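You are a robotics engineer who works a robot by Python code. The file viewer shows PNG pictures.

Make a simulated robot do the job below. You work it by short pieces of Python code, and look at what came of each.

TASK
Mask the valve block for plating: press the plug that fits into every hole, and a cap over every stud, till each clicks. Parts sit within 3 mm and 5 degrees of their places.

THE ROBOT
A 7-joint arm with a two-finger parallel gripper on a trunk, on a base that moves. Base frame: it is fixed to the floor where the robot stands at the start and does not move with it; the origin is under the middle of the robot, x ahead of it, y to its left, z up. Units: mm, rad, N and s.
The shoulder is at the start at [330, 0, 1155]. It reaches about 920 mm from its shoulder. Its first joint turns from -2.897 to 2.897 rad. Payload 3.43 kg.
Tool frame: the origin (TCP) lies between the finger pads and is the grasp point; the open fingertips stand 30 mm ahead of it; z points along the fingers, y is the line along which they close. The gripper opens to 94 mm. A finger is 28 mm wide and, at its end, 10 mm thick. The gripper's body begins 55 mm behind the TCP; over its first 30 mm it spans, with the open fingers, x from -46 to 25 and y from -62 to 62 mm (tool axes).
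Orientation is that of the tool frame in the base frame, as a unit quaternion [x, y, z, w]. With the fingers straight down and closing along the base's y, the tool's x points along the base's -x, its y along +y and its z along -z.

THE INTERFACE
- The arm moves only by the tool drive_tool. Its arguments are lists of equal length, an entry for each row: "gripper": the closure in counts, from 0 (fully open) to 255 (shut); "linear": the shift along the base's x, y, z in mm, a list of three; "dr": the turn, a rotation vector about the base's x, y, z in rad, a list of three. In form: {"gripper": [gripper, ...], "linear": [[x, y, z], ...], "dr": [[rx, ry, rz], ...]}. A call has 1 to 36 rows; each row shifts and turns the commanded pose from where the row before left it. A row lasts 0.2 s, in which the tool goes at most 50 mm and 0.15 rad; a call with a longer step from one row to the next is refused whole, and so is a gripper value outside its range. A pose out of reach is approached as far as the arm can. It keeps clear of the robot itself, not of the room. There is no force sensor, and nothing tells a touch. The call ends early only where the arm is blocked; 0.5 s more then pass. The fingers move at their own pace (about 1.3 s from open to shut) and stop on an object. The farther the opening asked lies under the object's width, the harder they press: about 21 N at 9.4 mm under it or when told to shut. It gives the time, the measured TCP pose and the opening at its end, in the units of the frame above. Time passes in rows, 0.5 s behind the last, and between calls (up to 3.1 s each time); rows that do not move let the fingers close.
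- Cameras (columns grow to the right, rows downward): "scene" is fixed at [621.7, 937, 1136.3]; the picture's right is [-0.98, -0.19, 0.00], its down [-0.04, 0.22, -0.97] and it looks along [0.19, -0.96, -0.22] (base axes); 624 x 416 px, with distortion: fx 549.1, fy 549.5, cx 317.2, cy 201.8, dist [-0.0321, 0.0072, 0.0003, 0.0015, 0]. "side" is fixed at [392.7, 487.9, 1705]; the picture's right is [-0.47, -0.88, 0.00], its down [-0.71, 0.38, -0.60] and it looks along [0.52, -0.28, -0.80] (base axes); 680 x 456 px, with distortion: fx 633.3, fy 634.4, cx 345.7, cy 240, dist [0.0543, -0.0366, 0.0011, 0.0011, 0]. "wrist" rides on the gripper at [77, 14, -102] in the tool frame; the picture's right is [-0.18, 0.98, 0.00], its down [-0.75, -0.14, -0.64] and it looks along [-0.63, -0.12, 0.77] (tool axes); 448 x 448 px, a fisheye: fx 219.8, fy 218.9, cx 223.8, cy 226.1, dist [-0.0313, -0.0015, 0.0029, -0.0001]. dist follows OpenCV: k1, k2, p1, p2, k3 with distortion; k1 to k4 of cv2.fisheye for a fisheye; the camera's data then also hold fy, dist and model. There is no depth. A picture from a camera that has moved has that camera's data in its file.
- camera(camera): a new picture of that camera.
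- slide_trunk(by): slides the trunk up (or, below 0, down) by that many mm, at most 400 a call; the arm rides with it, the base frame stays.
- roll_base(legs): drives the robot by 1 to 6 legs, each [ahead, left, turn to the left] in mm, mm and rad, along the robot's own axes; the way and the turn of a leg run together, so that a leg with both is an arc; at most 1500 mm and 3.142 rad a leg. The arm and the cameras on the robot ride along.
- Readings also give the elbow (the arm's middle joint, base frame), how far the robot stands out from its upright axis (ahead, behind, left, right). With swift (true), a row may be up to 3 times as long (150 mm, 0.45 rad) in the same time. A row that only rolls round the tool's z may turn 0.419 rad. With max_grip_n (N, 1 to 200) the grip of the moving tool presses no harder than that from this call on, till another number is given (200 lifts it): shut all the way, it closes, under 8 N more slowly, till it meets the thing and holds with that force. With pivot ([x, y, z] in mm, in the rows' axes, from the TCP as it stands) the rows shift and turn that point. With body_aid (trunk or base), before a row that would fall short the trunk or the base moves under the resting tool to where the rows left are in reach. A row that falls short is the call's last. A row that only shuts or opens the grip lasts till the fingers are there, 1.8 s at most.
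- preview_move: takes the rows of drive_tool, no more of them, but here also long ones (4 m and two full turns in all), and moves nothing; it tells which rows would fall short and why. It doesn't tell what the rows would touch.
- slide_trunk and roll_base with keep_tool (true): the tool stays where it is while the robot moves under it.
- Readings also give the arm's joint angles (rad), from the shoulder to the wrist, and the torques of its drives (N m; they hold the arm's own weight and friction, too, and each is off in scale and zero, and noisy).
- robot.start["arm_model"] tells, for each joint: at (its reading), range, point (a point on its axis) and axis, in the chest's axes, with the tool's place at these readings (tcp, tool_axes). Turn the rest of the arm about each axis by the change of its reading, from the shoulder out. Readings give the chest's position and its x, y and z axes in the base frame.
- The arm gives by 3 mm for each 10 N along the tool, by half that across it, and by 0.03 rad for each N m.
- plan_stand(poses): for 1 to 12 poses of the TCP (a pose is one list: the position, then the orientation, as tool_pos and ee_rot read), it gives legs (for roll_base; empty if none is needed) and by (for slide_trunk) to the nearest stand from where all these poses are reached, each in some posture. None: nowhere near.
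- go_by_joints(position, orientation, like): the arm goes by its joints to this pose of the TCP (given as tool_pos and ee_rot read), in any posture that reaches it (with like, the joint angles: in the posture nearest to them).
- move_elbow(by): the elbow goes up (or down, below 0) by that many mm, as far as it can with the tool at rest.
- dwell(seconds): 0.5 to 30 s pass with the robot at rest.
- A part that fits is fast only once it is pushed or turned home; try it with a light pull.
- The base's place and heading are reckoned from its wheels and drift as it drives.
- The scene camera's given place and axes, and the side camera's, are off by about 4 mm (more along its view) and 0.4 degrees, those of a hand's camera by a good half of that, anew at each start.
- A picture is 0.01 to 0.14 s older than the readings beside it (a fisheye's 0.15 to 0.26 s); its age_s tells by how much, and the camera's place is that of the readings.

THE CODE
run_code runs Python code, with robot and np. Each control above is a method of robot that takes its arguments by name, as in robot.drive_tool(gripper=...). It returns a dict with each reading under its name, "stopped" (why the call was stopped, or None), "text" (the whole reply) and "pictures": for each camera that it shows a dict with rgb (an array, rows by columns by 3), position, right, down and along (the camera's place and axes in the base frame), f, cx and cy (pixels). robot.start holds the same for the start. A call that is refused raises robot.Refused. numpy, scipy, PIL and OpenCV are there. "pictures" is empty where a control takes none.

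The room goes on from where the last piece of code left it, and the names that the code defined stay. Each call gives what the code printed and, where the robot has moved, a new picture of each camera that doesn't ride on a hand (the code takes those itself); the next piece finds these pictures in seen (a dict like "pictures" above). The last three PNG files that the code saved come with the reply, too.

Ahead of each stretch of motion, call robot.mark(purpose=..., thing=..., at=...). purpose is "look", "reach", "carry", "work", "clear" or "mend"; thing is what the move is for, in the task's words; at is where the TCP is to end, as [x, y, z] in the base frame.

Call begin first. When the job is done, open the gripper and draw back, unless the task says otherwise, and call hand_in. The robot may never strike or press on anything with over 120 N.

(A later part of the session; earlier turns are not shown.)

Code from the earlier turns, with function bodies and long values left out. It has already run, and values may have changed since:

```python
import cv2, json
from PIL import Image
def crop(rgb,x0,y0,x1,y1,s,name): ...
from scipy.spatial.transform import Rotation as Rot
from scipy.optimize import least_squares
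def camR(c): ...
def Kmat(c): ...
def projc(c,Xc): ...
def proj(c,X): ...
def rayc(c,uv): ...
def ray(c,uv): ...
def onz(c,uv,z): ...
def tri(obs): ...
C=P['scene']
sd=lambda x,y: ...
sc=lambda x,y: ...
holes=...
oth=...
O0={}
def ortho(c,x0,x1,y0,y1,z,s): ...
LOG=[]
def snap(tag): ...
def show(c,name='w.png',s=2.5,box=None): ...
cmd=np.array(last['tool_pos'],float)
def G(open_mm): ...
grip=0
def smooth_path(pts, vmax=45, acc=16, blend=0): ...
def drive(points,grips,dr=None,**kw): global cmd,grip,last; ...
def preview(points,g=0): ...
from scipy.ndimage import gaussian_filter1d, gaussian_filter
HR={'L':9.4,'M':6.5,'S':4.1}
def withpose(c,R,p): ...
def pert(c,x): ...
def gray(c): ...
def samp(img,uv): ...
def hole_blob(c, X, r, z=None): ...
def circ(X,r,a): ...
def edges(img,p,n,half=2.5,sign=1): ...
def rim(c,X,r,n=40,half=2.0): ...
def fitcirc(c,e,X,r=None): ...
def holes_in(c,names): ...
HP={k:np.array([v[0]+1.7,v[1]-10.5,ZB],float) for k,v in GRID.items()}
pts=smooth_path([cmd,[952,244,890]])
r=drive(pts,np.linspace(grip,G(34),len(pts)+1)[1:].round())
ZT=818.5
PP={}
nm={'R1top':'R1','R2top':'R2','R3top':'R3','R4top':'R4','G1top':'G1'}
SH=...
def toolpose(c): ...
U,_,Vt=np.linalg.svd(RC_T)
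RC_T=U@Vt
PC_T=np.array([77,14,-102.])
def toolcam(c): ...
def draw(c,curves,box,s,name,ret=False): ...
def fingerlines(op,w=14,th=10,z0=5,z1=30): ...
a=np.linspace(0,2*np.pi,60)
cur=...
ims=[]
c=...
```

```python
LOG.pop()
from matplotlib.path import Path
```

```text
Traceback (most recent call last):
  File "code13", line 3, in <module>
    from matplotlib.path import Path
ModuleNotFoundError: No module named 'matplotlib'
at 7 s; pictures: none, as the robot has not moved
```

```python
HUE={'R':0,'O':14,'Y':26,'G':70,'B':109,'P':137}
def rgbf(c):
    if 'rf' not in c: c['rf']=[c['rgb'][...,i].astype(float) for i in range(3)]
    return c['rf']
def sampc(c,uv): return np.stack([samp(ch,uv) for ch in rgbf(c)],-1)
def hsv(col):
    h=cv2.cvtColor(np.clip(col,0,255).astype(np.uint8).reshape(-1,1,3),cv2.COLOR_RGB2HSV).reshape(-1,3).astype(float);return h
def local(shape,ci,fr,ang):
    sh=np.array(shape,float)[ci]
    return np.c_[sh[:,0]*np.cos(ang),sh[:,0]*np.sin(ang),sh[:,1]+fr*(sh[:,2]-sh[:,1])]
def contour(c,X,shape,Rp=np.eye(3),step=1.3):
    # silhouette samples of stacked cylinders: (cyl index, height fraction, angle), pixel, normal
    cp=Rp.T@(c['position']-X);a0=np.arctan2(cp[1],cp[0]);dh=np.hypot(cp[0],cp[1])
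    pj=lambda L:proj(c,X+L@Rp.T)
    aa=np.linspace(0,2*np.pi,48,endpoint=False)
    hulls=[cv2.convexHull(pj(np.vstack([circ([0,0,z0],r,aa),circ([0,0,z1],r,aa)])).astype(np.float32)) for r,z0,z1 in shape]
    out=[]
    for ci,(r,z0,z1) in enumerate(shape):
        da=np.arccos(min(1,r/max(dh,1e-6)))
        sc_=c['f']/np.linalg.norm(cp)
        n=max(10,int(2*np.pi*r*sc_/step));an=np.linspace(-np.pi,np.pi,n,endpoint=False)
        fr=np.where(np.abs(an)<da,0.,1.);an=an+a0
        L=local(shape,np.full(n,ci),fr,an);p=pj(L);tg=pj(local(shape,np.full(n,ci),fr,an+.01))-p
        if da>0:
            for sg in (1,-1):
                e=pj(local(shape,np.array([ci,ci]),np.array([0.,1]),np.full(2,a0+sg*da)));m=int(np.linalg.norm(e[1]-e[0])/step)
                if m>0:
                    f2=(np.arange(m)+.5)/m;a2=np.full(m,a0+sg*da)
                    p2=pj(local(shape,np.full(m,ci),f2,a2));t2=pj(local(shape,np.full(m,ci),f2+.01,a2))-p2
                    p=np.vstack([p,p2]);tg=np.vstack([tg,t2]);fr=np.r_[fr,f2];an=np.r_[an,a2]
        nn=np.c_[tg[:,1],-tg[:,0]];nn/=np.linalg.norm(nn,axis=1)[:,None]
        nn*=np.sign(((p-hulls[ci].reshape(-1,2).mean(0))*nn).sum(1))[:,None]
        for j in range(len(p)):
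            q=p[j]+nn[j]*1.5
            if all(cv2.pointPolygonTest(h,(float(p[j,0]),float(p[j,1])),True)<-0.15 and cv2.pointPolygonTest(h,(float(q[0]),float(q[1])),True)<-1.0 for hi,h in enumerate(hulls) if hi!=ci):
                out.append([ci,fr[j],an[j],*p[j],*nn[j]])
    return np.array(out).reshape(-1,7)
def sil_edges(c,X,shape,col,Rp=np.eye(3),half=2.5,satmax=60):
    K=contour(c,X,shape,Rp)
    if len(K)==0: return np.zeros((0,7))
    p,n=K[:,3:5],K[:,5:7]
    ok=(np.hypot(p[:,0]-224,p[:,1]-226)<238)&(p.min(1)>5)&(p.max(1)<442)
    K=K[ok];p,n=K[:,3:5],K[:,5:7]
    if len(K)==0: return np.zeros((0,7))
    t=np.arange(-half-3,half+3.01,.25)
    prof=sampc(c,p[:,None,:]+n[:,None,:]*t[None,:,None])
    g=np.linalg.norm(np.gradient(gaussian_filter1d(prof,1.5,axis=1,mode='nearest'),t,axis=1),axis=2)
    g[:,np.abs(t)>half]=0
    i=np.argmax(g,1);k=np.arange(len(p))
    ci=prof[k,i-8];co=prof[k,i+8]
    d=co-ci;dn=(d*d).sum(1)+1e-6
    # half-way crossing of the colour change
    al=((prof-ci[:,None,:])*d[:,None,:]).sum(2)/dn[:,None]
    tt=np.zeros(len(p));good=np.zeros(len(p),bool)
    for j in k:
        a=al[j,i[j]-5:i[j]+6];w_=np.where((a[:-1]<=.5)&(a[1:]>.5))[0]
        if len(w_)==1:
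            w_=w_[0];tt[j]=t[i[j]-5+w_]+.25*(.5-a[w_])/(a[w_+1]-a[w_]);good[j]=True
    hi,ho=hsv(ci),hsv(co)
    dh=np.abs((hi[:,0]-HUE[col]+90)%180-90)
    good&=(dh<9)&(hi[:,1]>90)&(ho[:,1]<satmax)&(ho[:,2]>60)&(np.abs(t[i])<half-.2)
    K[:,3:5]=p+n*tt[:,None]
    return K[good]
def sil_res(c,X,shape,K,Rp=np.eye(3)):
    if len(K)==0: return np.zeros(0)
    return ((proj(c,X+local(shape,K[:,0].astype(int),K[:,1],K[:,2])@Rp.T)-K[:,3:5])*K[:,5:7]).sum(1)
# holes for way2
c=LOG[2];c['holes']=holes_in(c,['L1','S1','M1','S2','L2','M2','L3','M3','S3','L4','M5']);LOG[3]['holes']={}
names=list(PP);types='RGYOBP'
dims={'R':[12.5,7.7],'G':[9.5,5.8],'Y':[7,5.8],'O':[15.5,10],'B':[6,25],'P':[8.3,25]};hf=3.;hk=22.
def mkshapes(dv,hf,hk):
    S_={}
    for j,t in enumerate(types):
        a,b=dv[2*j:2*j+2]
        S_[t]=[[a,0,hf],[b,hf,hk]] if t in 'RGYO' else [[a,0,b-1.5],[a-1.5,b-1.5,b]]
    return S_
x=np.r_[np.zeros(6*4),np.array([PP[k][:2] for k in names]).ravel(),ZT,hf,hk,np.array([dims[t] for t in types]).ravel()]
NC=4;npart=len(names)
def unpack(x):
    cams=[pert(LOG[i],x[6*i:6*i+6]) for i in range(NC)];o=6*NC
    zt,hf,hk=x[o+2*npart:o+2*npart+3]
    pp={k:np.array([x[o+2*j],x[o+2*j+1],zt]) for j,k in enumerate(names)}
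    return cams,pp,mkshapes(x[o+2*npart+3:],hf,hk)
for c in LOG: gray(c);rgbf(c)
for it in range(3):
    cams,pp,shp=unpack(x)
    E={(i,k):sil_edges(cams[i],pp[k],shp[k[0]],k[0],half=3 if it==0 else 2) for i in range(NC) for k in names}
    E={a:K for a,K in E.items() if len(K)>10}
    def res(x):
        cams,pp,shp=unpack(x);R_=[]
        for (i,k),K in E.items(): R_.append(sil_res(cams[i],pp[k],shp[k[0]],K)/.3*(.5 if i<2 else 1))
        for i in range(NC):
            o=LOG[i]['holes']
            if o: R_.append((proj(cams[i],np.array([HP[k] for k in o]))-np.array([o[k][0] for k in o])).ravel()/.05)
            R_.append(x[6*i:6*i+3]/.01);R_.append(x[6*i+3:6*i+6]/4)
        return np.concatenate(R_)
    s=least_squares(res,x,loss='soft_l1',x_scale='jac',max_nfev=12);x=s.x
    print(it,np.sqrt((s.fun**2).mean()),len(s.fun))
cams,pp,shp=unpack(x)
for i in range(NC): print(LOG[i]['tag'],x[6*i:6*i+3]*1000,x[6*i+3:6*i+6],cams[i]['position'])
for k in names: print(k,pp[k].round(2))
print({t:np.round(v,2).tolist() for t,v in shp.items()})
draw(LOG[3],[(K[:,3:5],(0,0,0),False) for (i,k),K in E.items() if i==3],(0,30,420,250),3.6,'p.png')
```

```text
0 0.770017672155271 2801
1 0.6462129885271571 2824
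2 0.6471130628206258 2839
after roll [ 0.372  1.68  -3.198] [-1.53  -1.667  1.418] [ 584.07   -98.367 1175.118]
way1 [-1.188  0.842 -1.709] [-0.025 -0.153  0.319] [ 668.475  134.647 1057.419]
way2 [-0.269  4.673 -1.732] [-0.109  0.504  1.264] [ 750.591  183.404 1032.064]
hoverR4 [-0.444 -0.716 -1.088] [-0.485 -0.381  1.722] [875.715 258.319 992.922]
R1 [952.24 394.25 819.24]
R2 [952.26 344.26 819.24]
R3 [952.29 294.26 819.24]
R4 [952.35 244.23 819.24]
G1 [907.39 394.25 819.24]
G2 [907.42 344.26 819.24]
G3 [907.45 294.32 819.24]
G4 [907.54 244.21 819.24]
G5 [907.46 194.29 819.24]
Y1 [862.5  394.17 819.24]
Y2 [862.55 344.26 819.24]
Y3 [862.58 294.24 819.24]
Y4 [862.42 244.35 819.24]
Y5 [862.67 194.48 819.24]
B1 [927.05 142.7  819.24]
B2 [941.16  86.52 819.24]
B3 [880.98 141.67 819.24]
B4 [886.78 104.93 819.24]
P1 [885.28  57.32 819.24]
P2 [862.43 -13.69 819.24]
O1 [952.29  34.3  819.24]
O2 [952.42 -20.84 819.24]
{'R': [[12.78, 0.0, 2.87], [7.71, 2.87, 21.01]], 'G': [[9.87, 0.0, 2.87], [5.84, 2.87, 21.01]], 'Y': [[7.38, 0.0, 2.87], [5.77, 2.87, 21.01]], 'O': [[16.29, 0.0, 2.87], [10.61, 2.87, 21.01]], 'B': [[6.78, 0.0, 21.94], [5.28, 21.94, 23.44]], 'P': [[8.76, 0.0, 22.12], [7.26, 22.12, 23.62]]}
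at 7 s; pictures: p.png
```

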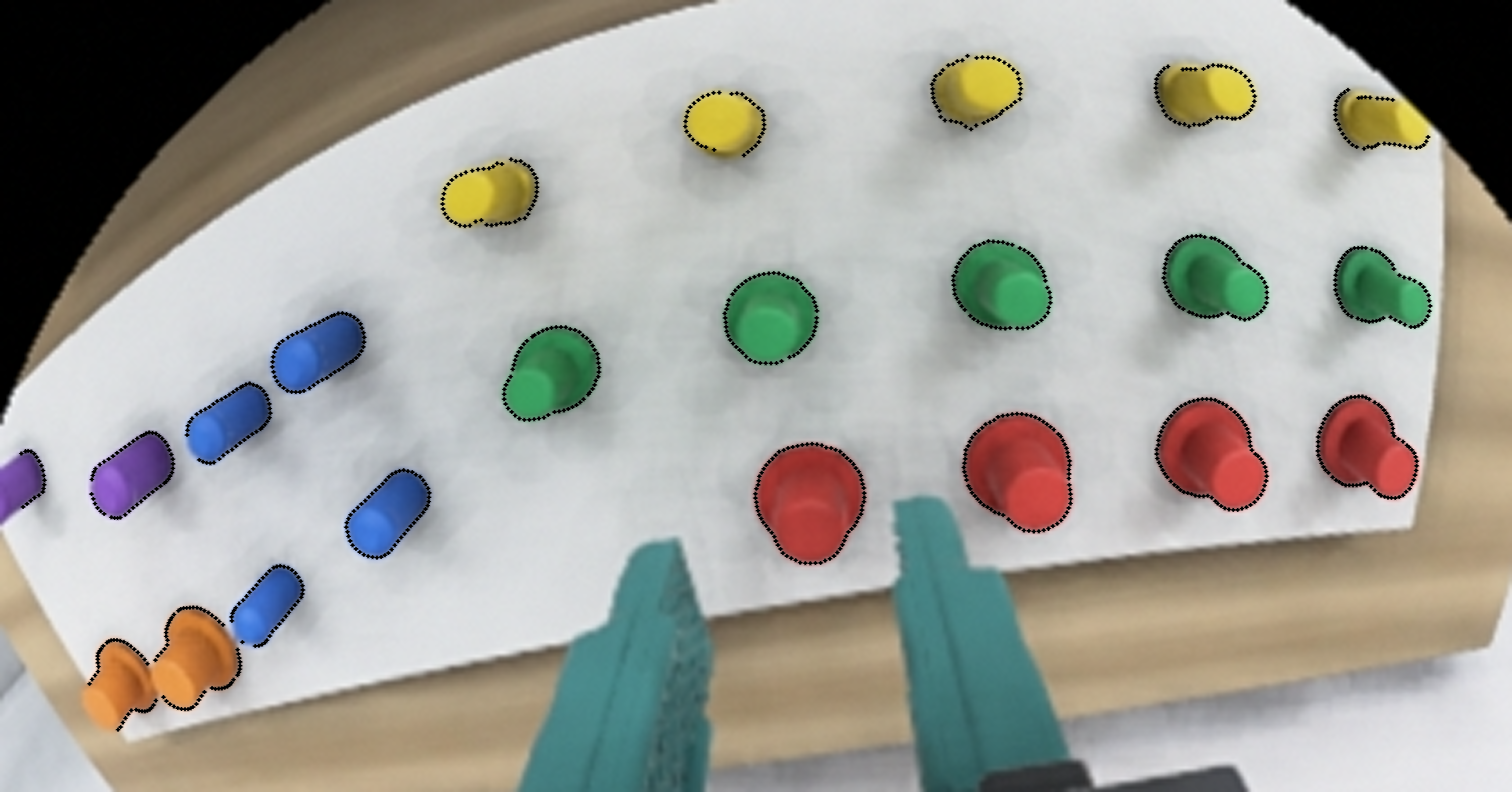

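```python
PP=pp;SH=shp;ZT=PP['R1'][2]
for i in range(4): LOG[i]['fit']=cams[i]
# camera rotation in tool: mean correction
dR=np.mean([x[6*i:6*i+3] for i in range(4)],0)
Rtool0=np.diag([-1.,1,-1])
RC_T=RC_T@Rtool0@Rot.from_rotvec(dR).as_matrix().T@Rtool0
px=lambda u,v:np.array([110+(u+.5)/6-.5,150+(v+.5)/6-.5])
ob=[(94.1,(257,228),(1071,84),(327,402)),(60.3,(390,195),(923,103),(447,375)),(42.4,(460,180),(840,117),(516,365))]
def f(p):
    c=withpose(LOG[0],RC_T,p[:3]);R_=[]
    for op,l,r_,lf in ob:
        R_.append((proj(c,[[14,-op/2-p[3],30],[14,op/2+p[3],30],[-14,-op/2-p[3],30]])-[px(*l),px(*r_),px(*lf)]).ravel())
    return np.r_[np.concatenate(R_),(p[:3]-[77,14,-102])/8]
s=least_squares(f,[77,14,-102,0]);print(s.x,s.fun.round(2))
PC_T=s.x[:3]
def tcp_of(cf):
    Rt=camR(cf).T@RC_T   # tool axes as columns in world
    return cf['position']-Rt@PC_T,Rt
for i in range(4):
    p,Rt=tcp_of(cams[i]);print(p,LOG[i]['tool'],Rot.from_matrix(Rt@Rtool0).as_rotvec()*1000,(Rot.from_quat(LOG[i]['q'])*Rot.from_matrix(Rtool0)).as_rotvec()*1000)
```

```text
[  78.045   16.54  -105.352    1.412] [ 0.07 -0.96 -0.73  0.14  0.72 -0.18 -0.84 -0.08 -0.1  -0.05  0.64  0.97 -0.57 -0.    0.73 -0.57  0.2   0.82  0.13  0.32 -0.42]
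[ 662.174 -115.275 1069.869] [ 661.9 -111.3 1071.1] [-0.684 -1.162 -3.791] [-0. -0. -2.]
[746.929 117.172 952.523] [746.9 118.8 955.3] [-3.687 -5.019 -6.995] [-2. -0. -4.]
[828.207 165.862 926.558] [827.5 166.6 929.3] [-4.064  2.879 -7.373] [-4.  4. -8.]
[953.789 241.561 887.626] [952.5 244.6 890. ] [ 0.089 -0.731 -2.911] [-2.  4. -4.]
at 7 s; pictures: none, as the robot has not moved
```

```python
C0=dict(C);C0['position']=C['position']+[1.7,-10.3,-2.5]
# coarse: PnP with clicked points
pts3=[HP[k] for k in holes];pts2=[sc(*holes[k][1]) for k in holes]
for k,k2 in [('R1top','R1'),('R2top','R2'),('R3top','R3'),('R4top','R4'),('G1top','G1')]+[(k,k) for k in ['G2','G3','G4','G5','Y1','Y2','Y3','Y4','Y5','O1','O2']]:
    pts3.append(PP[k2]+[0,0,21.8]);pts2.append(sc(*oth[k][1]))
f=lambda x:np.r_[(proj(pert(C0,x),np.array(pts3))-np.array(pts2)).ravel()/.3,x[:3]/.02,x[3:]/10]
s=least_squares(f,np.zeros(6),x_scale='jac');print(s.x,np.std(s.fun)*.3)
CS=pert(C0,s.x)
def scene_now():
    c=dict(CS);c['rgb']=robot.camera(camera='scene')['pictures']['scene']['rgb'];c.pop('g',None);c.pop('rf',None);return c
cs=scene_now()
ims=[]
for pc in ([77,16.3,-102],):
    PC_T=np.array(pc,float);p,Rt=tcp_of(cams[3]);print(p)
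    cur=[(proj(cs,p+l@Rt.T),(255,0,255),True) for l in [np.array([[14,27,5],[14,27,30],[-14,27,30],[-14,27,5]]),np.array([[14,-17,5],[14,-17,30],[-14,-17,30],[-14,-17,5]])]]
    for k in ['R4','R3','G5','G4']:
        cur+=[(contour(cs,PP[k],SH[k[0]])[:,3:5],(0,0,0),False)]
    draw(cs,cur,(150,240,240,325),13,'s.png')
```

```text
[-0.001  0.001  0.001  0.645  1.624  0.665] 0.15317641068346666
[952.742 241.804 890.977]
at 7 s; pictures: s.png
```

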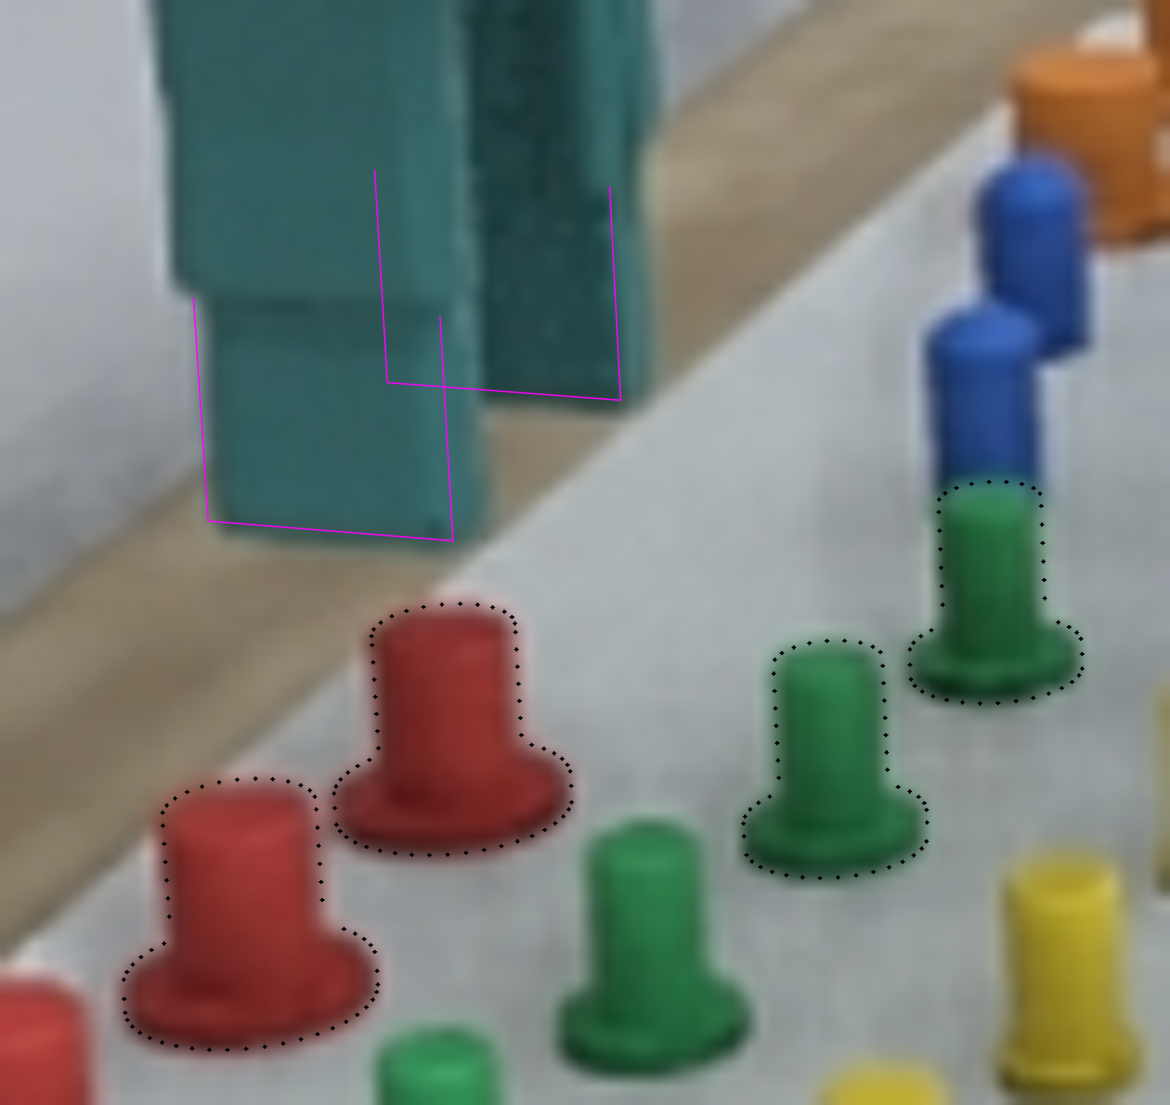

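```python
PC_T=np.array([77.2,16.4,-103.3])
def selfloc(c,parts=None,hl=None,pos0=None,verbose=True):
    # camera pose from known parts (outlines) and open holes
    gray(c);rgbf(c)
    cf=pert(c,np.r_[dR,0,0,0.8]);base=cf
    if pos0 is not None: cf=withpose(cf,camR(cf),pos0)
    parts=parts or {}
    o={}
    for k in (hl or []):
        uv=proj(cf,circ(HP[k],HR[k[0]]+2,np.linspace(0,6.28,12)))
        if np.hypot(uv[:,0]-224,uv[:,1]-226).max()>236 or uv.min()<4 or uv.max()>443: continue
        try:
            h=holes_in(cf,[k])[k]
        except Exception: continue
        if h[4]>.8 and h[3]<.3 and abs(h[2]-HR[k[0]])<.55 and np.linalg.norm(h[1]-HP[k])<5: o[k]=h
    for it in range(3):
        E={k:sil_edges(cf,X,SH[k[0]],k[0],half=4 if (it==0 and len(o)<4) else 2) for k,X in parts.items()} if (it>0 or len(o)<4) else {}
        E={k:K for k,K in E.items() if len(K)>12}
        def res(x):
            cc=pert(base,x);R_=[sil_res(cc,parts[k],SH[k[0]],K)/.45 for k,K in E.items()]
            if o: R_.append((proj(cc,np.array([HP[k] for k in o]))-np.array([o[k][0] for k in o])).ravel()/.07)
            return np.concatenate(R_+[x[:3]/.004,x[3:]/3])
        s=least_squares(res,np.zeros(6),loss='soft_l1',x_scale=[.001]*3+[1]*3);cf=pert(base,s.x)
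    c['fit']=cf;p,Rt=tcp_of(cf);c['tcp']=p;c['Rt']=Rt;c['cmd']=cmd.copy()
    if verbose: print('  loc',c['tag'],'tcp',p.round(2),'tcp-cmd',(p-cmd).round(2),'rot',(Rot.from_matrix(Rt@Rtool0).as_rotvec()*1000).round(1),'holes',len(o),'parts',len(E),'rms',np.sqrt((s.fun**2).mean()).round(2))
    return p,Rt
TRAY=dict(PP)
p,Rt=selfloc(LOG[3],TRAY)
tgt=PP['R4']+[0,0,34.5]
robot.mark(purpose='reach',thing='red plug',at=tgt.round(1).tolist())
goal=tgt-(p-cmd)
mid=np.r_[goal[:2],cmd[2]-14]
pts=smooth_path([cmd,mid,goal],acc=8,blend=8)
r=drive(np.vstack([pts,goal]),grip)
c=snap('atR4');selfloc(c,TRAY);show(c,'w1.png',6,(130,120,310,270))
print(r['joint torques'])
```

```text
loc hoverR4 tcp [952.96 241.7  889.67] tcp-cmd [ 0.96 -2.3  -0.33] rot [ 0.1 -0.5 -2.9] holes 0 parts 22 rms 0.46
cmd [951.4 246.5 854.1] meas [951.3, 245.2, 854.8] d [-0.1 -1.3  0.7] q [0.001, 1.0, -0.001, -0.002] open 34.0 stop None t 8.8
  loc atR4 tcp [951.87 242.29 854.61] tcp-cmd [ 0.47 -4.25  0.54] rot [ 2.1  2.  -3.3] holes 0 parts 21 rms 0.47
[-0.9, 23.17, -8.62, 1.72, -0.85, -0.06, -0.25]
at 9 s; pictures: scene, side, w1.png
```

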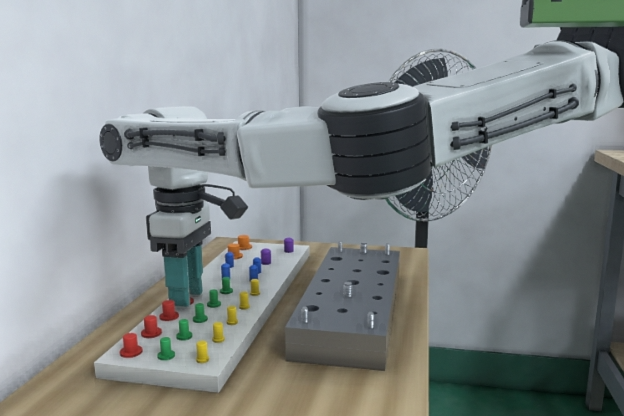

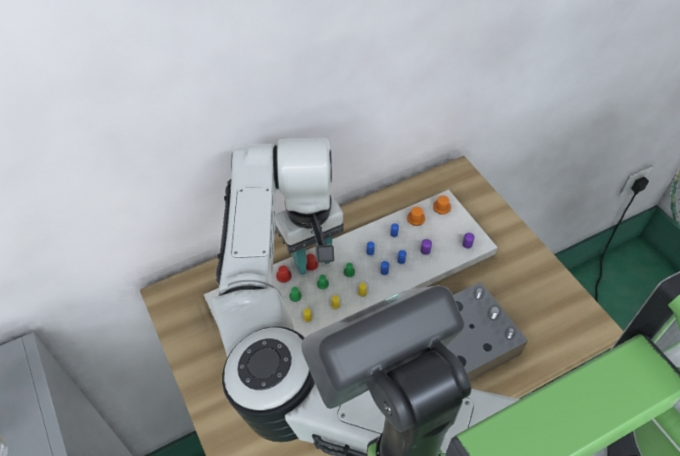

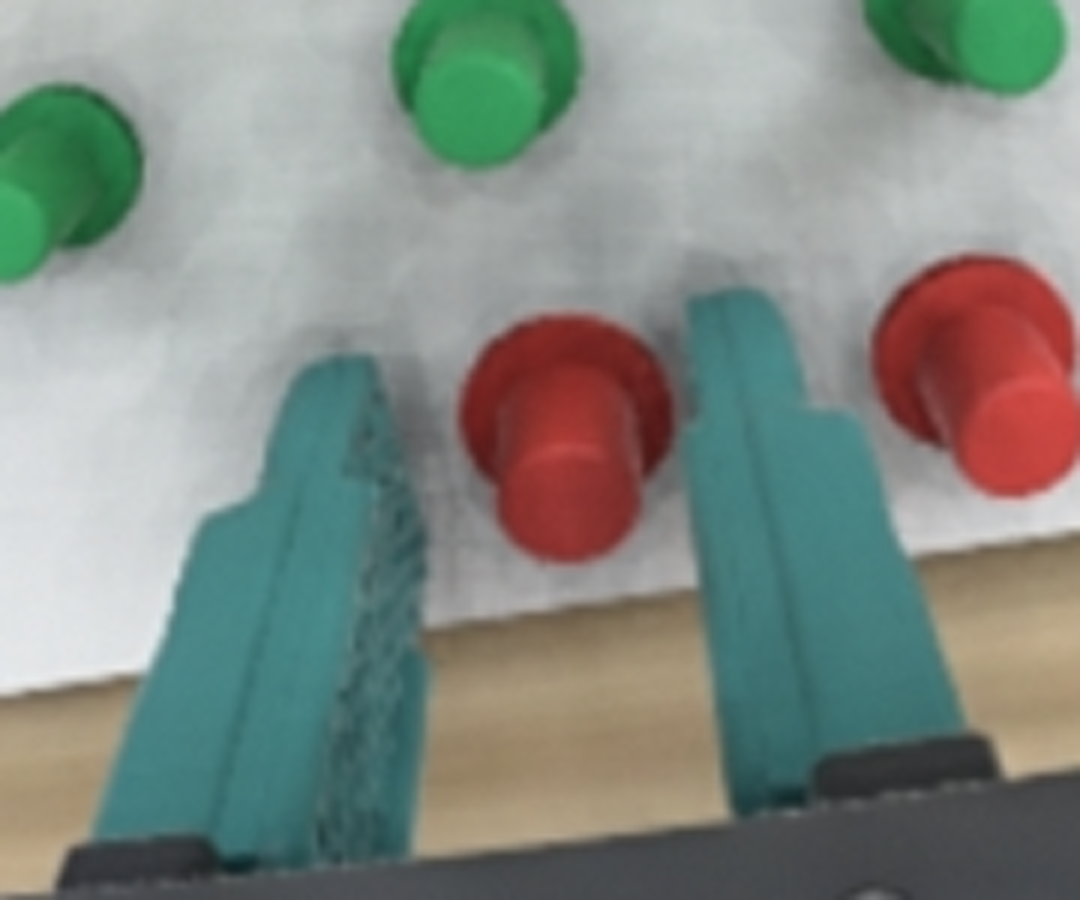

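```python
c=LOG[-1];goal=cmd+(tgt-c['tcp'])
r=drive([goal,goal],[255,255])
print(r['joint torques'],r['joint angles'])
c=snap('gripR4');T2={k:v for k,v in TRAY.items() if k!='R4'};selfloc(c,T2);show(c,'w1.png',6,(130,120,310,270))
```

```text
cmd [951.9 248.5 853.2] meas [952.7, 247.3, 854.8] d [ 0.8 -1.2  1.6] q [0.001, 1.0, -0.001, -0.002] open 15.7 stop None t 9.4
[-0.07, 23.29, -8.96, 1.84, -0.97, -0.13, -0.2] [-0.848, 1.358, 1.545, 1.293, -1.36, -1.541, -0.447]
  loc gripR4 tcp [951.72 243.62 853.46] tcp-cmd [-0.16 -4.85  0.26] rot [ 1.4  2.2 -3.3] holes 0 parts 20 rms 0.51
at 9 s; pictures: scene, side, w1.png
```

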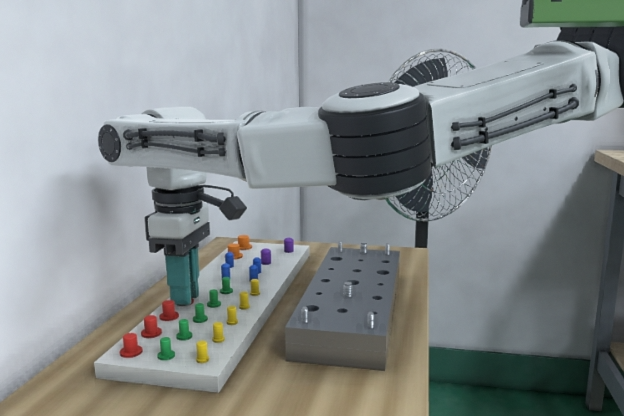

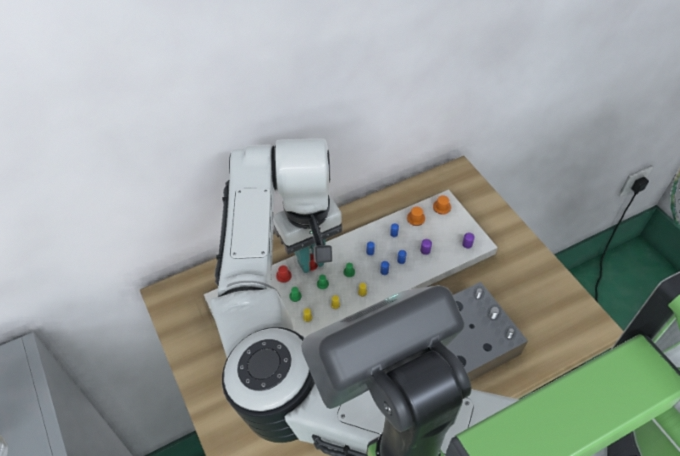

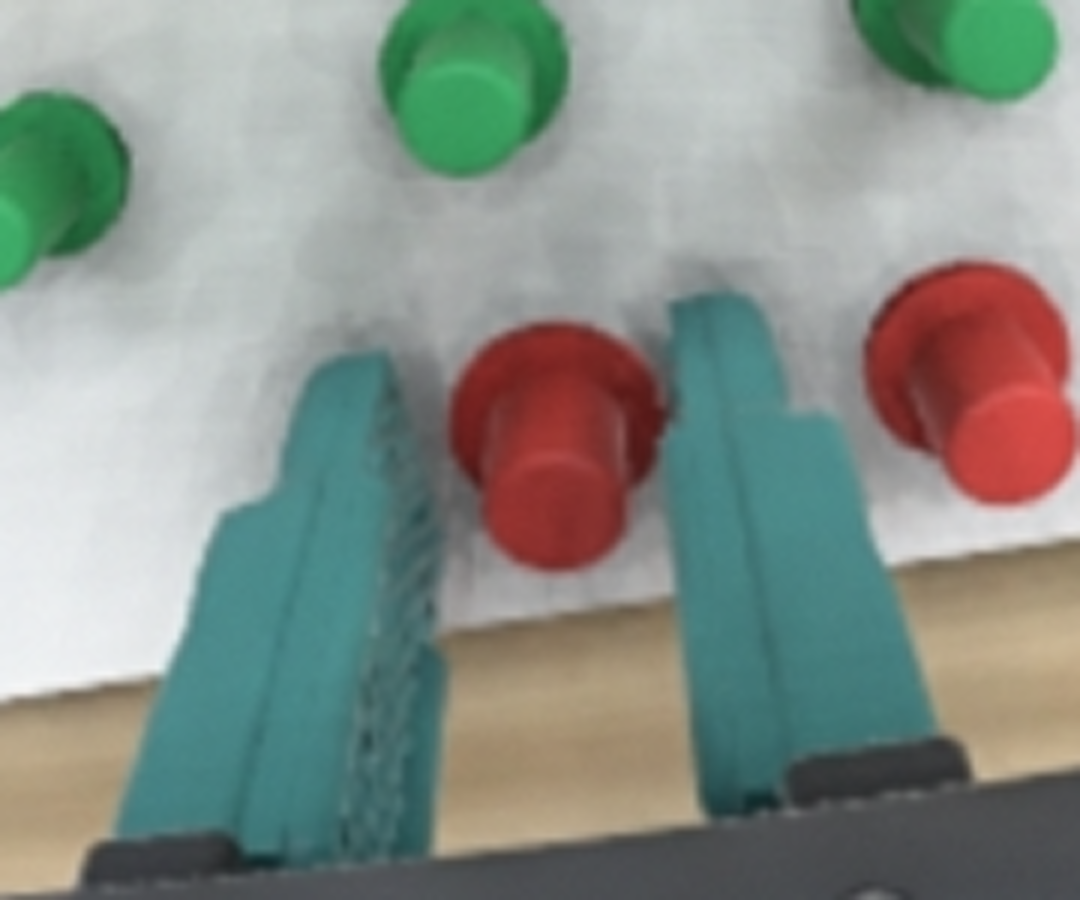

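```python
w=robot.camera(camera='wrist');print(w['text'],w['pictures']['wrist']['age_s'])
c=snap('gripR4b');selfloc(c,T2);show(c,'w1.png',6,(130,120,310,270))
```

```text
taken 0.212
  loc gripR4b tcp [951.72 243.63 853.46] tcp-cmd [-0.16 -4.85  0.26] rot [ 1.4  2.2 -3.3] holes 0 parts 20 rms 0.5
at 9 s; pictures: w1.png
```

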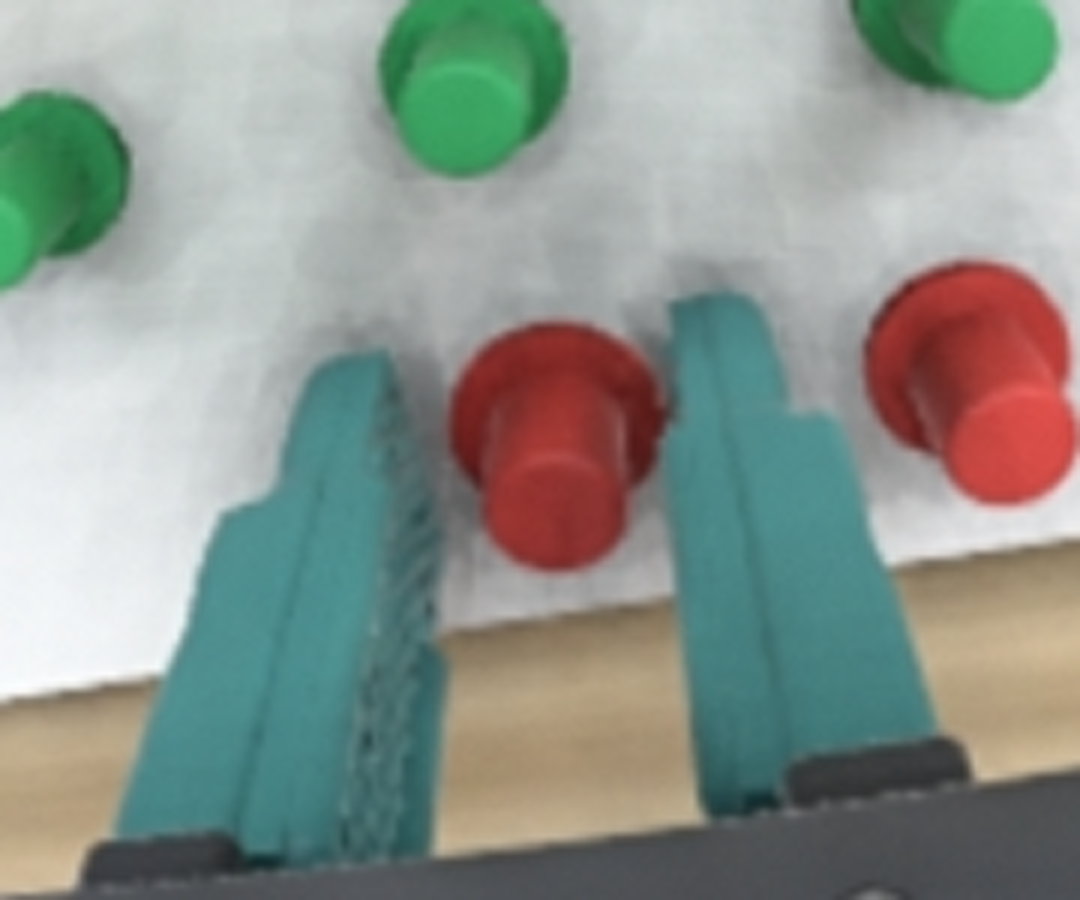

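```python
robot.mark(purpose='carry',thing='red plug to large hole',at=(HP['L4']+[0,0,34.3]).round(1).tolist())
off=np.array([0.5,-3.5,0.3])
goal=HP['L4']+[0,0,60]-off
top=918
pts=smooth_path([cmd,np.r_[cmd[:2],top],np.r_[goal[:2],top],goal],acc=11,blend=32)
print(pts.round(0))
r=drive(np.vstack([pts,goal,goal]),255)
print(r['joint torques'],r['joint angles'])
del TRAY['R4']
c=snap('hoverL4');selfloc(c,{},list(HP));show(c,'w1.png',6,(130,110,310,260));show(c,'w2.png')
cs=scene_now();show(cs,'s.png',10,(340,210,430,300))
```

```text
[[952. 248. 860.]
 [952. 248. 877.]
 [948. 247. 904.]
 [917. 235. 918.]
 [877. 218. 918.]
 [836. 202. 918.]
 [795. 186. 918.]
 [755. 169. 918.]
 [719. 155. 918.]
 [693. 144. 917.]
 [679. 139. 910.]
 [677. 138. 904.]]
cmd [677.2 138.  904.2] meas [676.3, 137.7, 904.0] d [-0.9 -0.3 -0.2] q [0.001, 1.0, -0.001, -0.002] open 14.6 stop None t 12.3
[-0.33, 15.82, -7.12, 1.08, -1.0, -0.1, -0.13] [-1.042, 1.342, 1.599, 2.346, -1.389, -1.712, -1.295]
  loc hoverL4 tcp [676.19 136.35 904.23] tcp-cmd [-1.01 -1.65  0.03] rot [ 0.8 -1.2 -4.1] holes 9 parts 0 rms 0.63
at 12 s; pictures: scene, side, w1.png, w2.png, s.png
```

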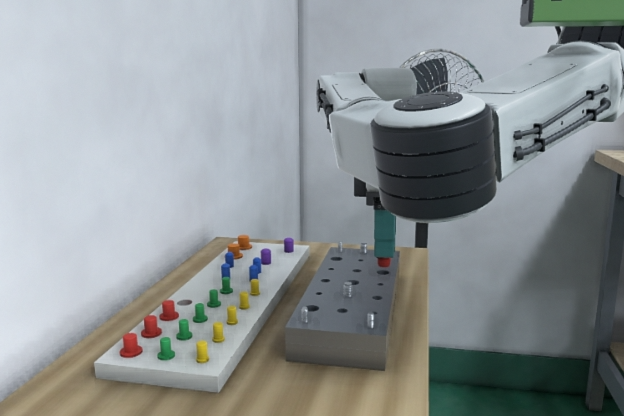

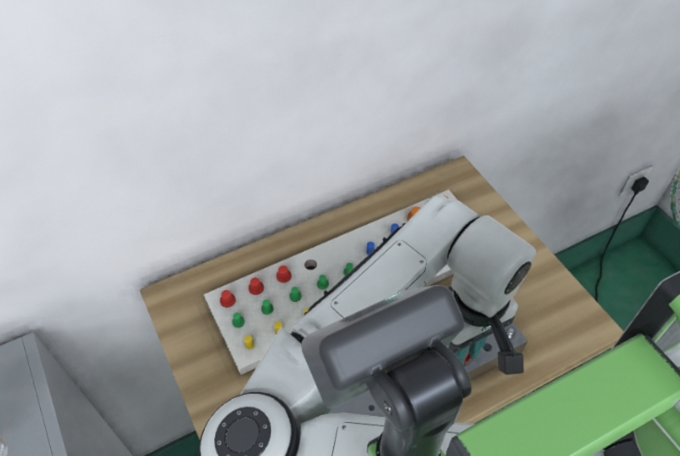

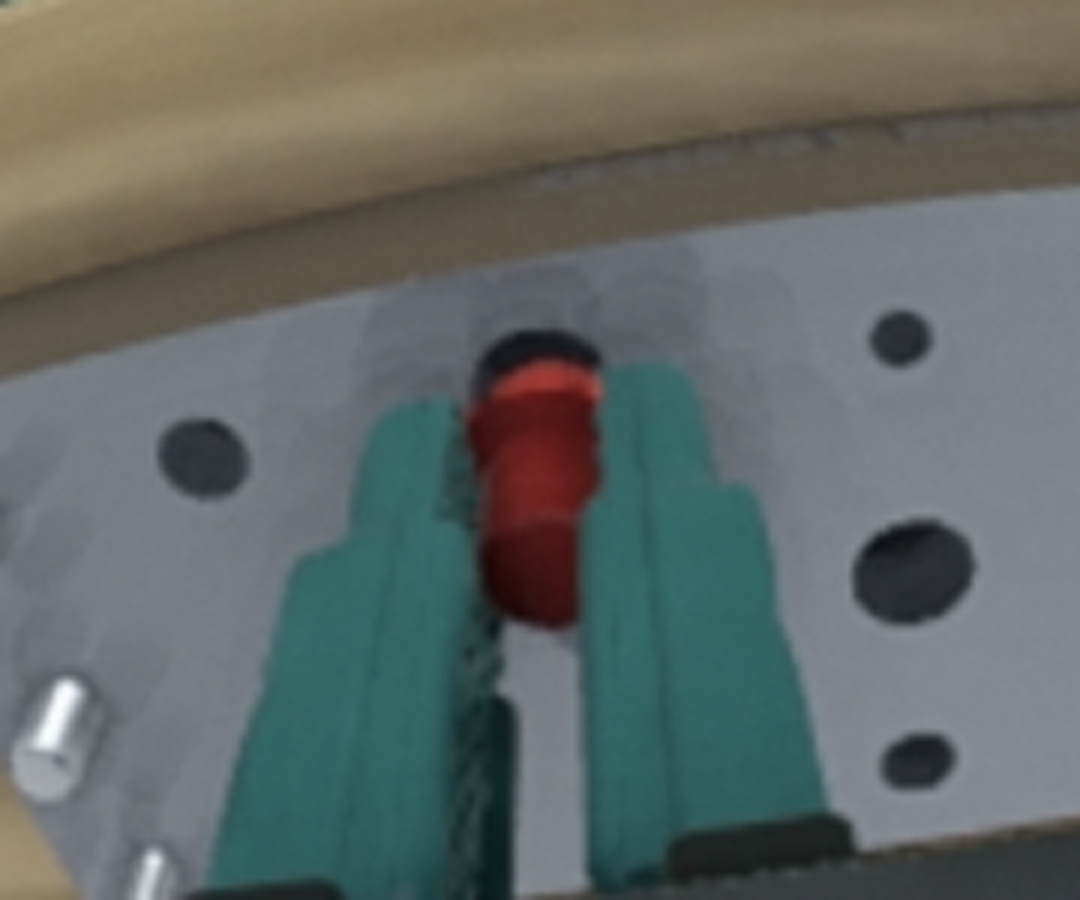

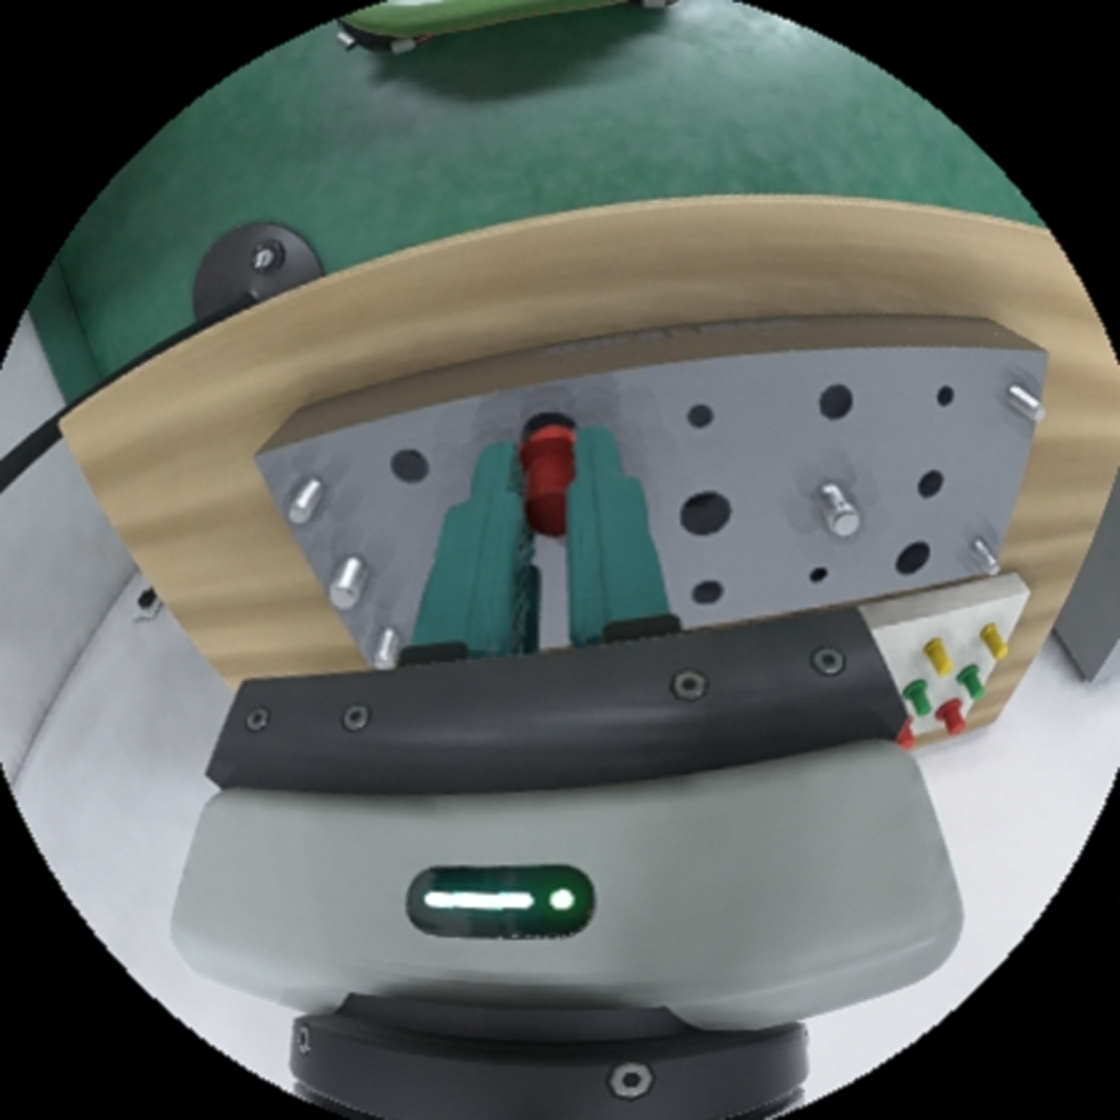

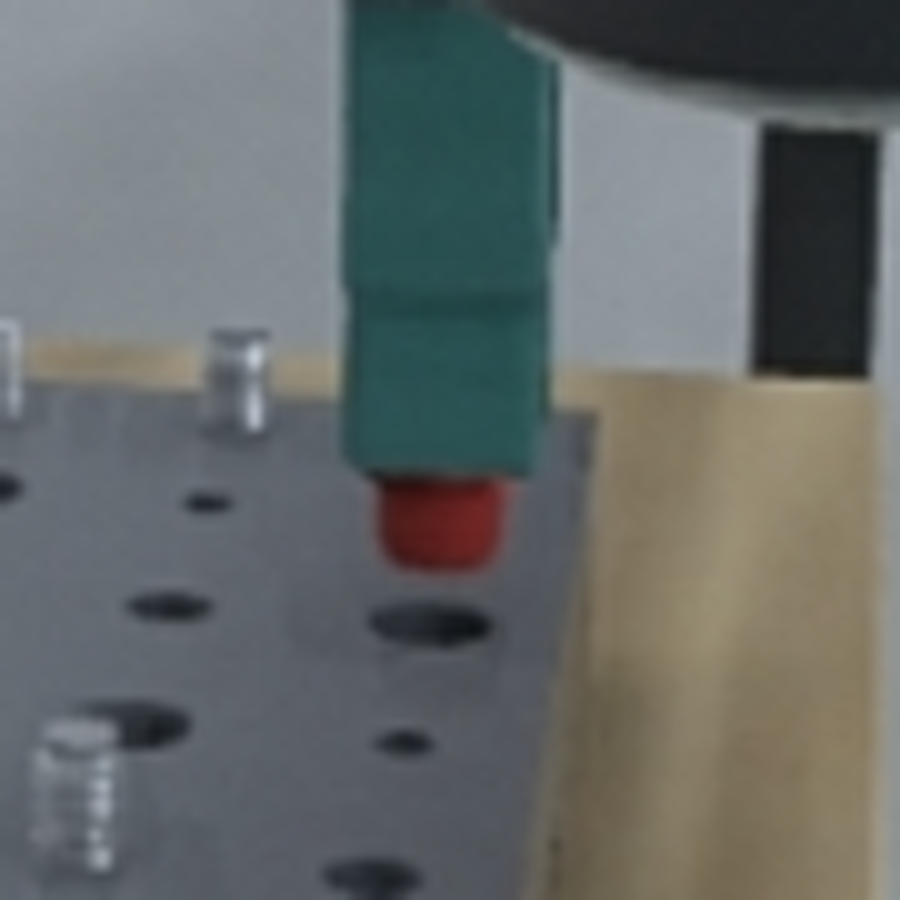

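```python
c=LOG[-1];cf=c['fit']
Rup=c['Rt']@Rtool0   # upright part frame riding with the tool
shR=[[9.0,-12,0],[8.0,-14.5,-12]]+SH['R']
def held_overlay(c,hin,shape,name=None,box=(190,150,250,225),s=14,extra=[]):
    cf=c['fit'];Rup=c['Rt']@Rtool0;X=c['tcp']+Rup@hin
    a=np.linspace(0,2*np.pi,60);cur=[]
    for r_,z0,z1 in shape:
        for z in (z0,z1): cur.append((proj(cf,X+circ([0,0,z],r_,a)@Rup.T),(255,255,0),True))
    return draw(cf,cur+extra,box,s,name,name is None)
hin=np.array([0.63,0,-34.2])
a=np.linspace(0,2*np.pi,60)
im1=held_overlay(c,hin,[[9,-14,-14],[12.78,0,0],[7.71,21,21]],extra=[(proj(cf,circ(HP['L4'],9.55,a)),(0,255,255),True)])
im0=draw(cf,[],(190,150,250,225),14,None,True)
Image.fromarray(np.hstack([im0,im1])).save('w1.png')
X=c['tcp']+Rup@hin
draw(cs,[(proj(cs,circ(X+[0,0,z],r_,a)),(255,255,0),True) for r_,z in [(9,-14),(12.78,0)]]+[(proj(cs,circ(HP['L4'],9.55,a)),(0,255,255),True)],(360,240,410,285),20,'s.png')
```

```text
at 12 s; pictures: w1.png, s.png
```

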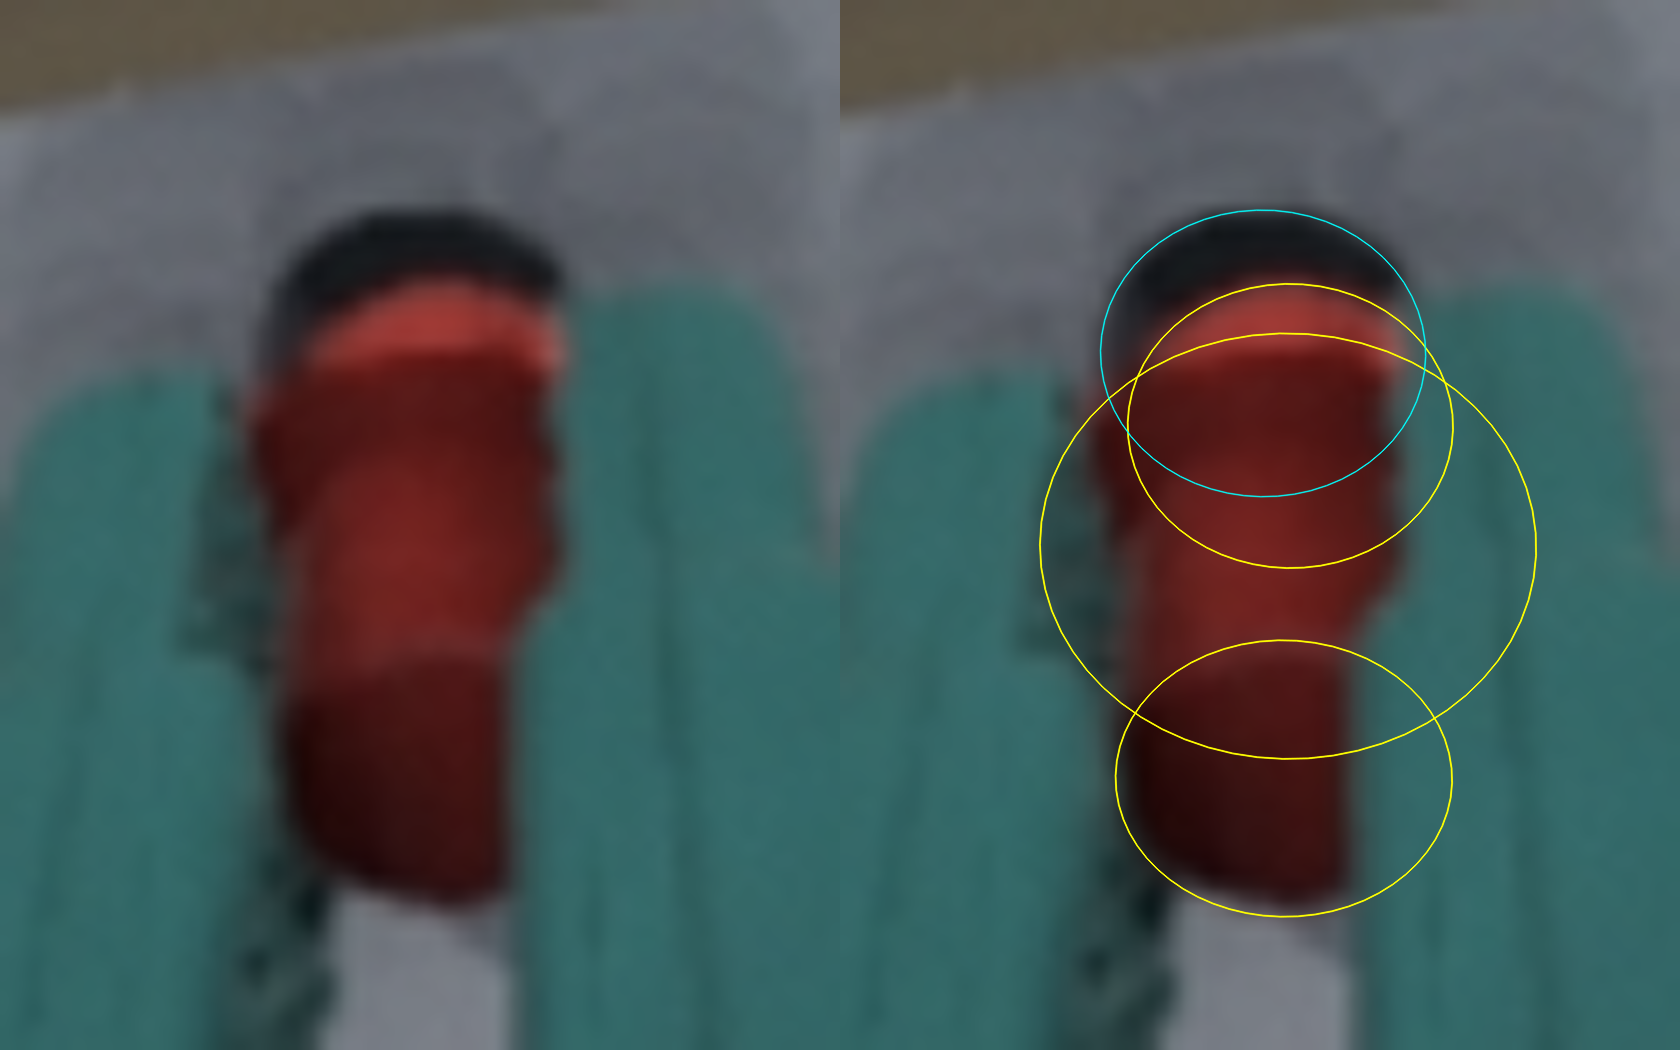

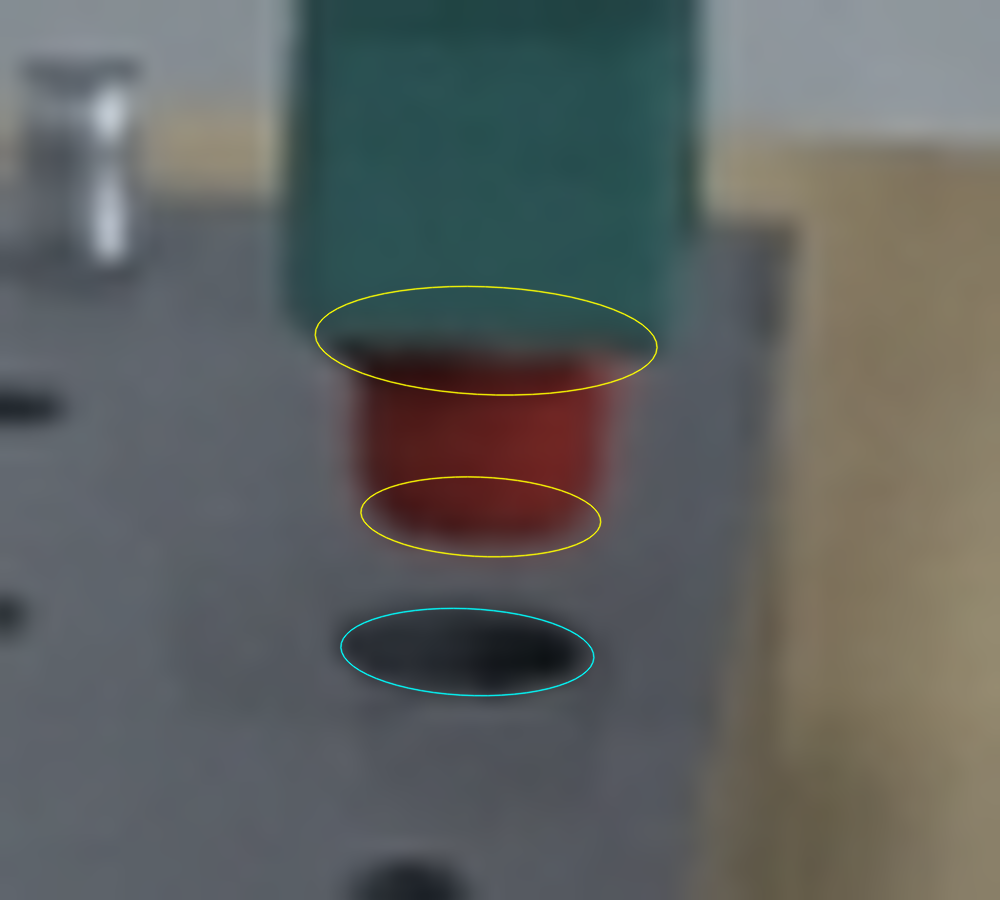

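```python
def partpos(c,hin): return c['tcp']+c['Rt']@Rtool0@hin
X=partpos(c,hin);print(X)
goal=cmd+(HP['L4']+[0,0,16]-X)
pts=np.array([cmd+(goal-cmd)*[.8,.8,.5],goal,goal,goal])
r=drive(pts,255);print(r['joint torques'],r['joint angles'])
c=snap('rimL4');selfloc(c,{},list(HP));print(partpos(c,hin)-HP['L4'])
im1=held_overlay(c,hin,[[9,-14,-14],[7.71,21,21]],extra=[(proj(c['fit'],circ(HP['L4'],9.55,a)),(0,255,255),True)])
Image.fromarray(im1).save('w1.png')
```

```text
[676.863 136.377 870.03 ]
cmd [678.  136.1 894.7] meas [678.5, 136.5, 895.3] d [0.5 0.4 0.6] q [0.001, 1.0, 0.0, -0.002] open 14.6 stop None t 13.5
[-0.71, 15.12, -6.81, 1.39, -0.9, -0.02, -0.14] [-1.04, 1.328, 1.621, 2.334, -1.363, -1.703, -1.286]
  loc rimL4 tcp [678.95 134.54 895.42] tcp-cmd [ 0.91 -1.58  0.75] rot [ 0.5 -0.9 -3.6] holes 9 parts 0 rms 0.62
[ 1.905  0.055 16.722]
at 14 s; pictures: scene, side, w1.png
```

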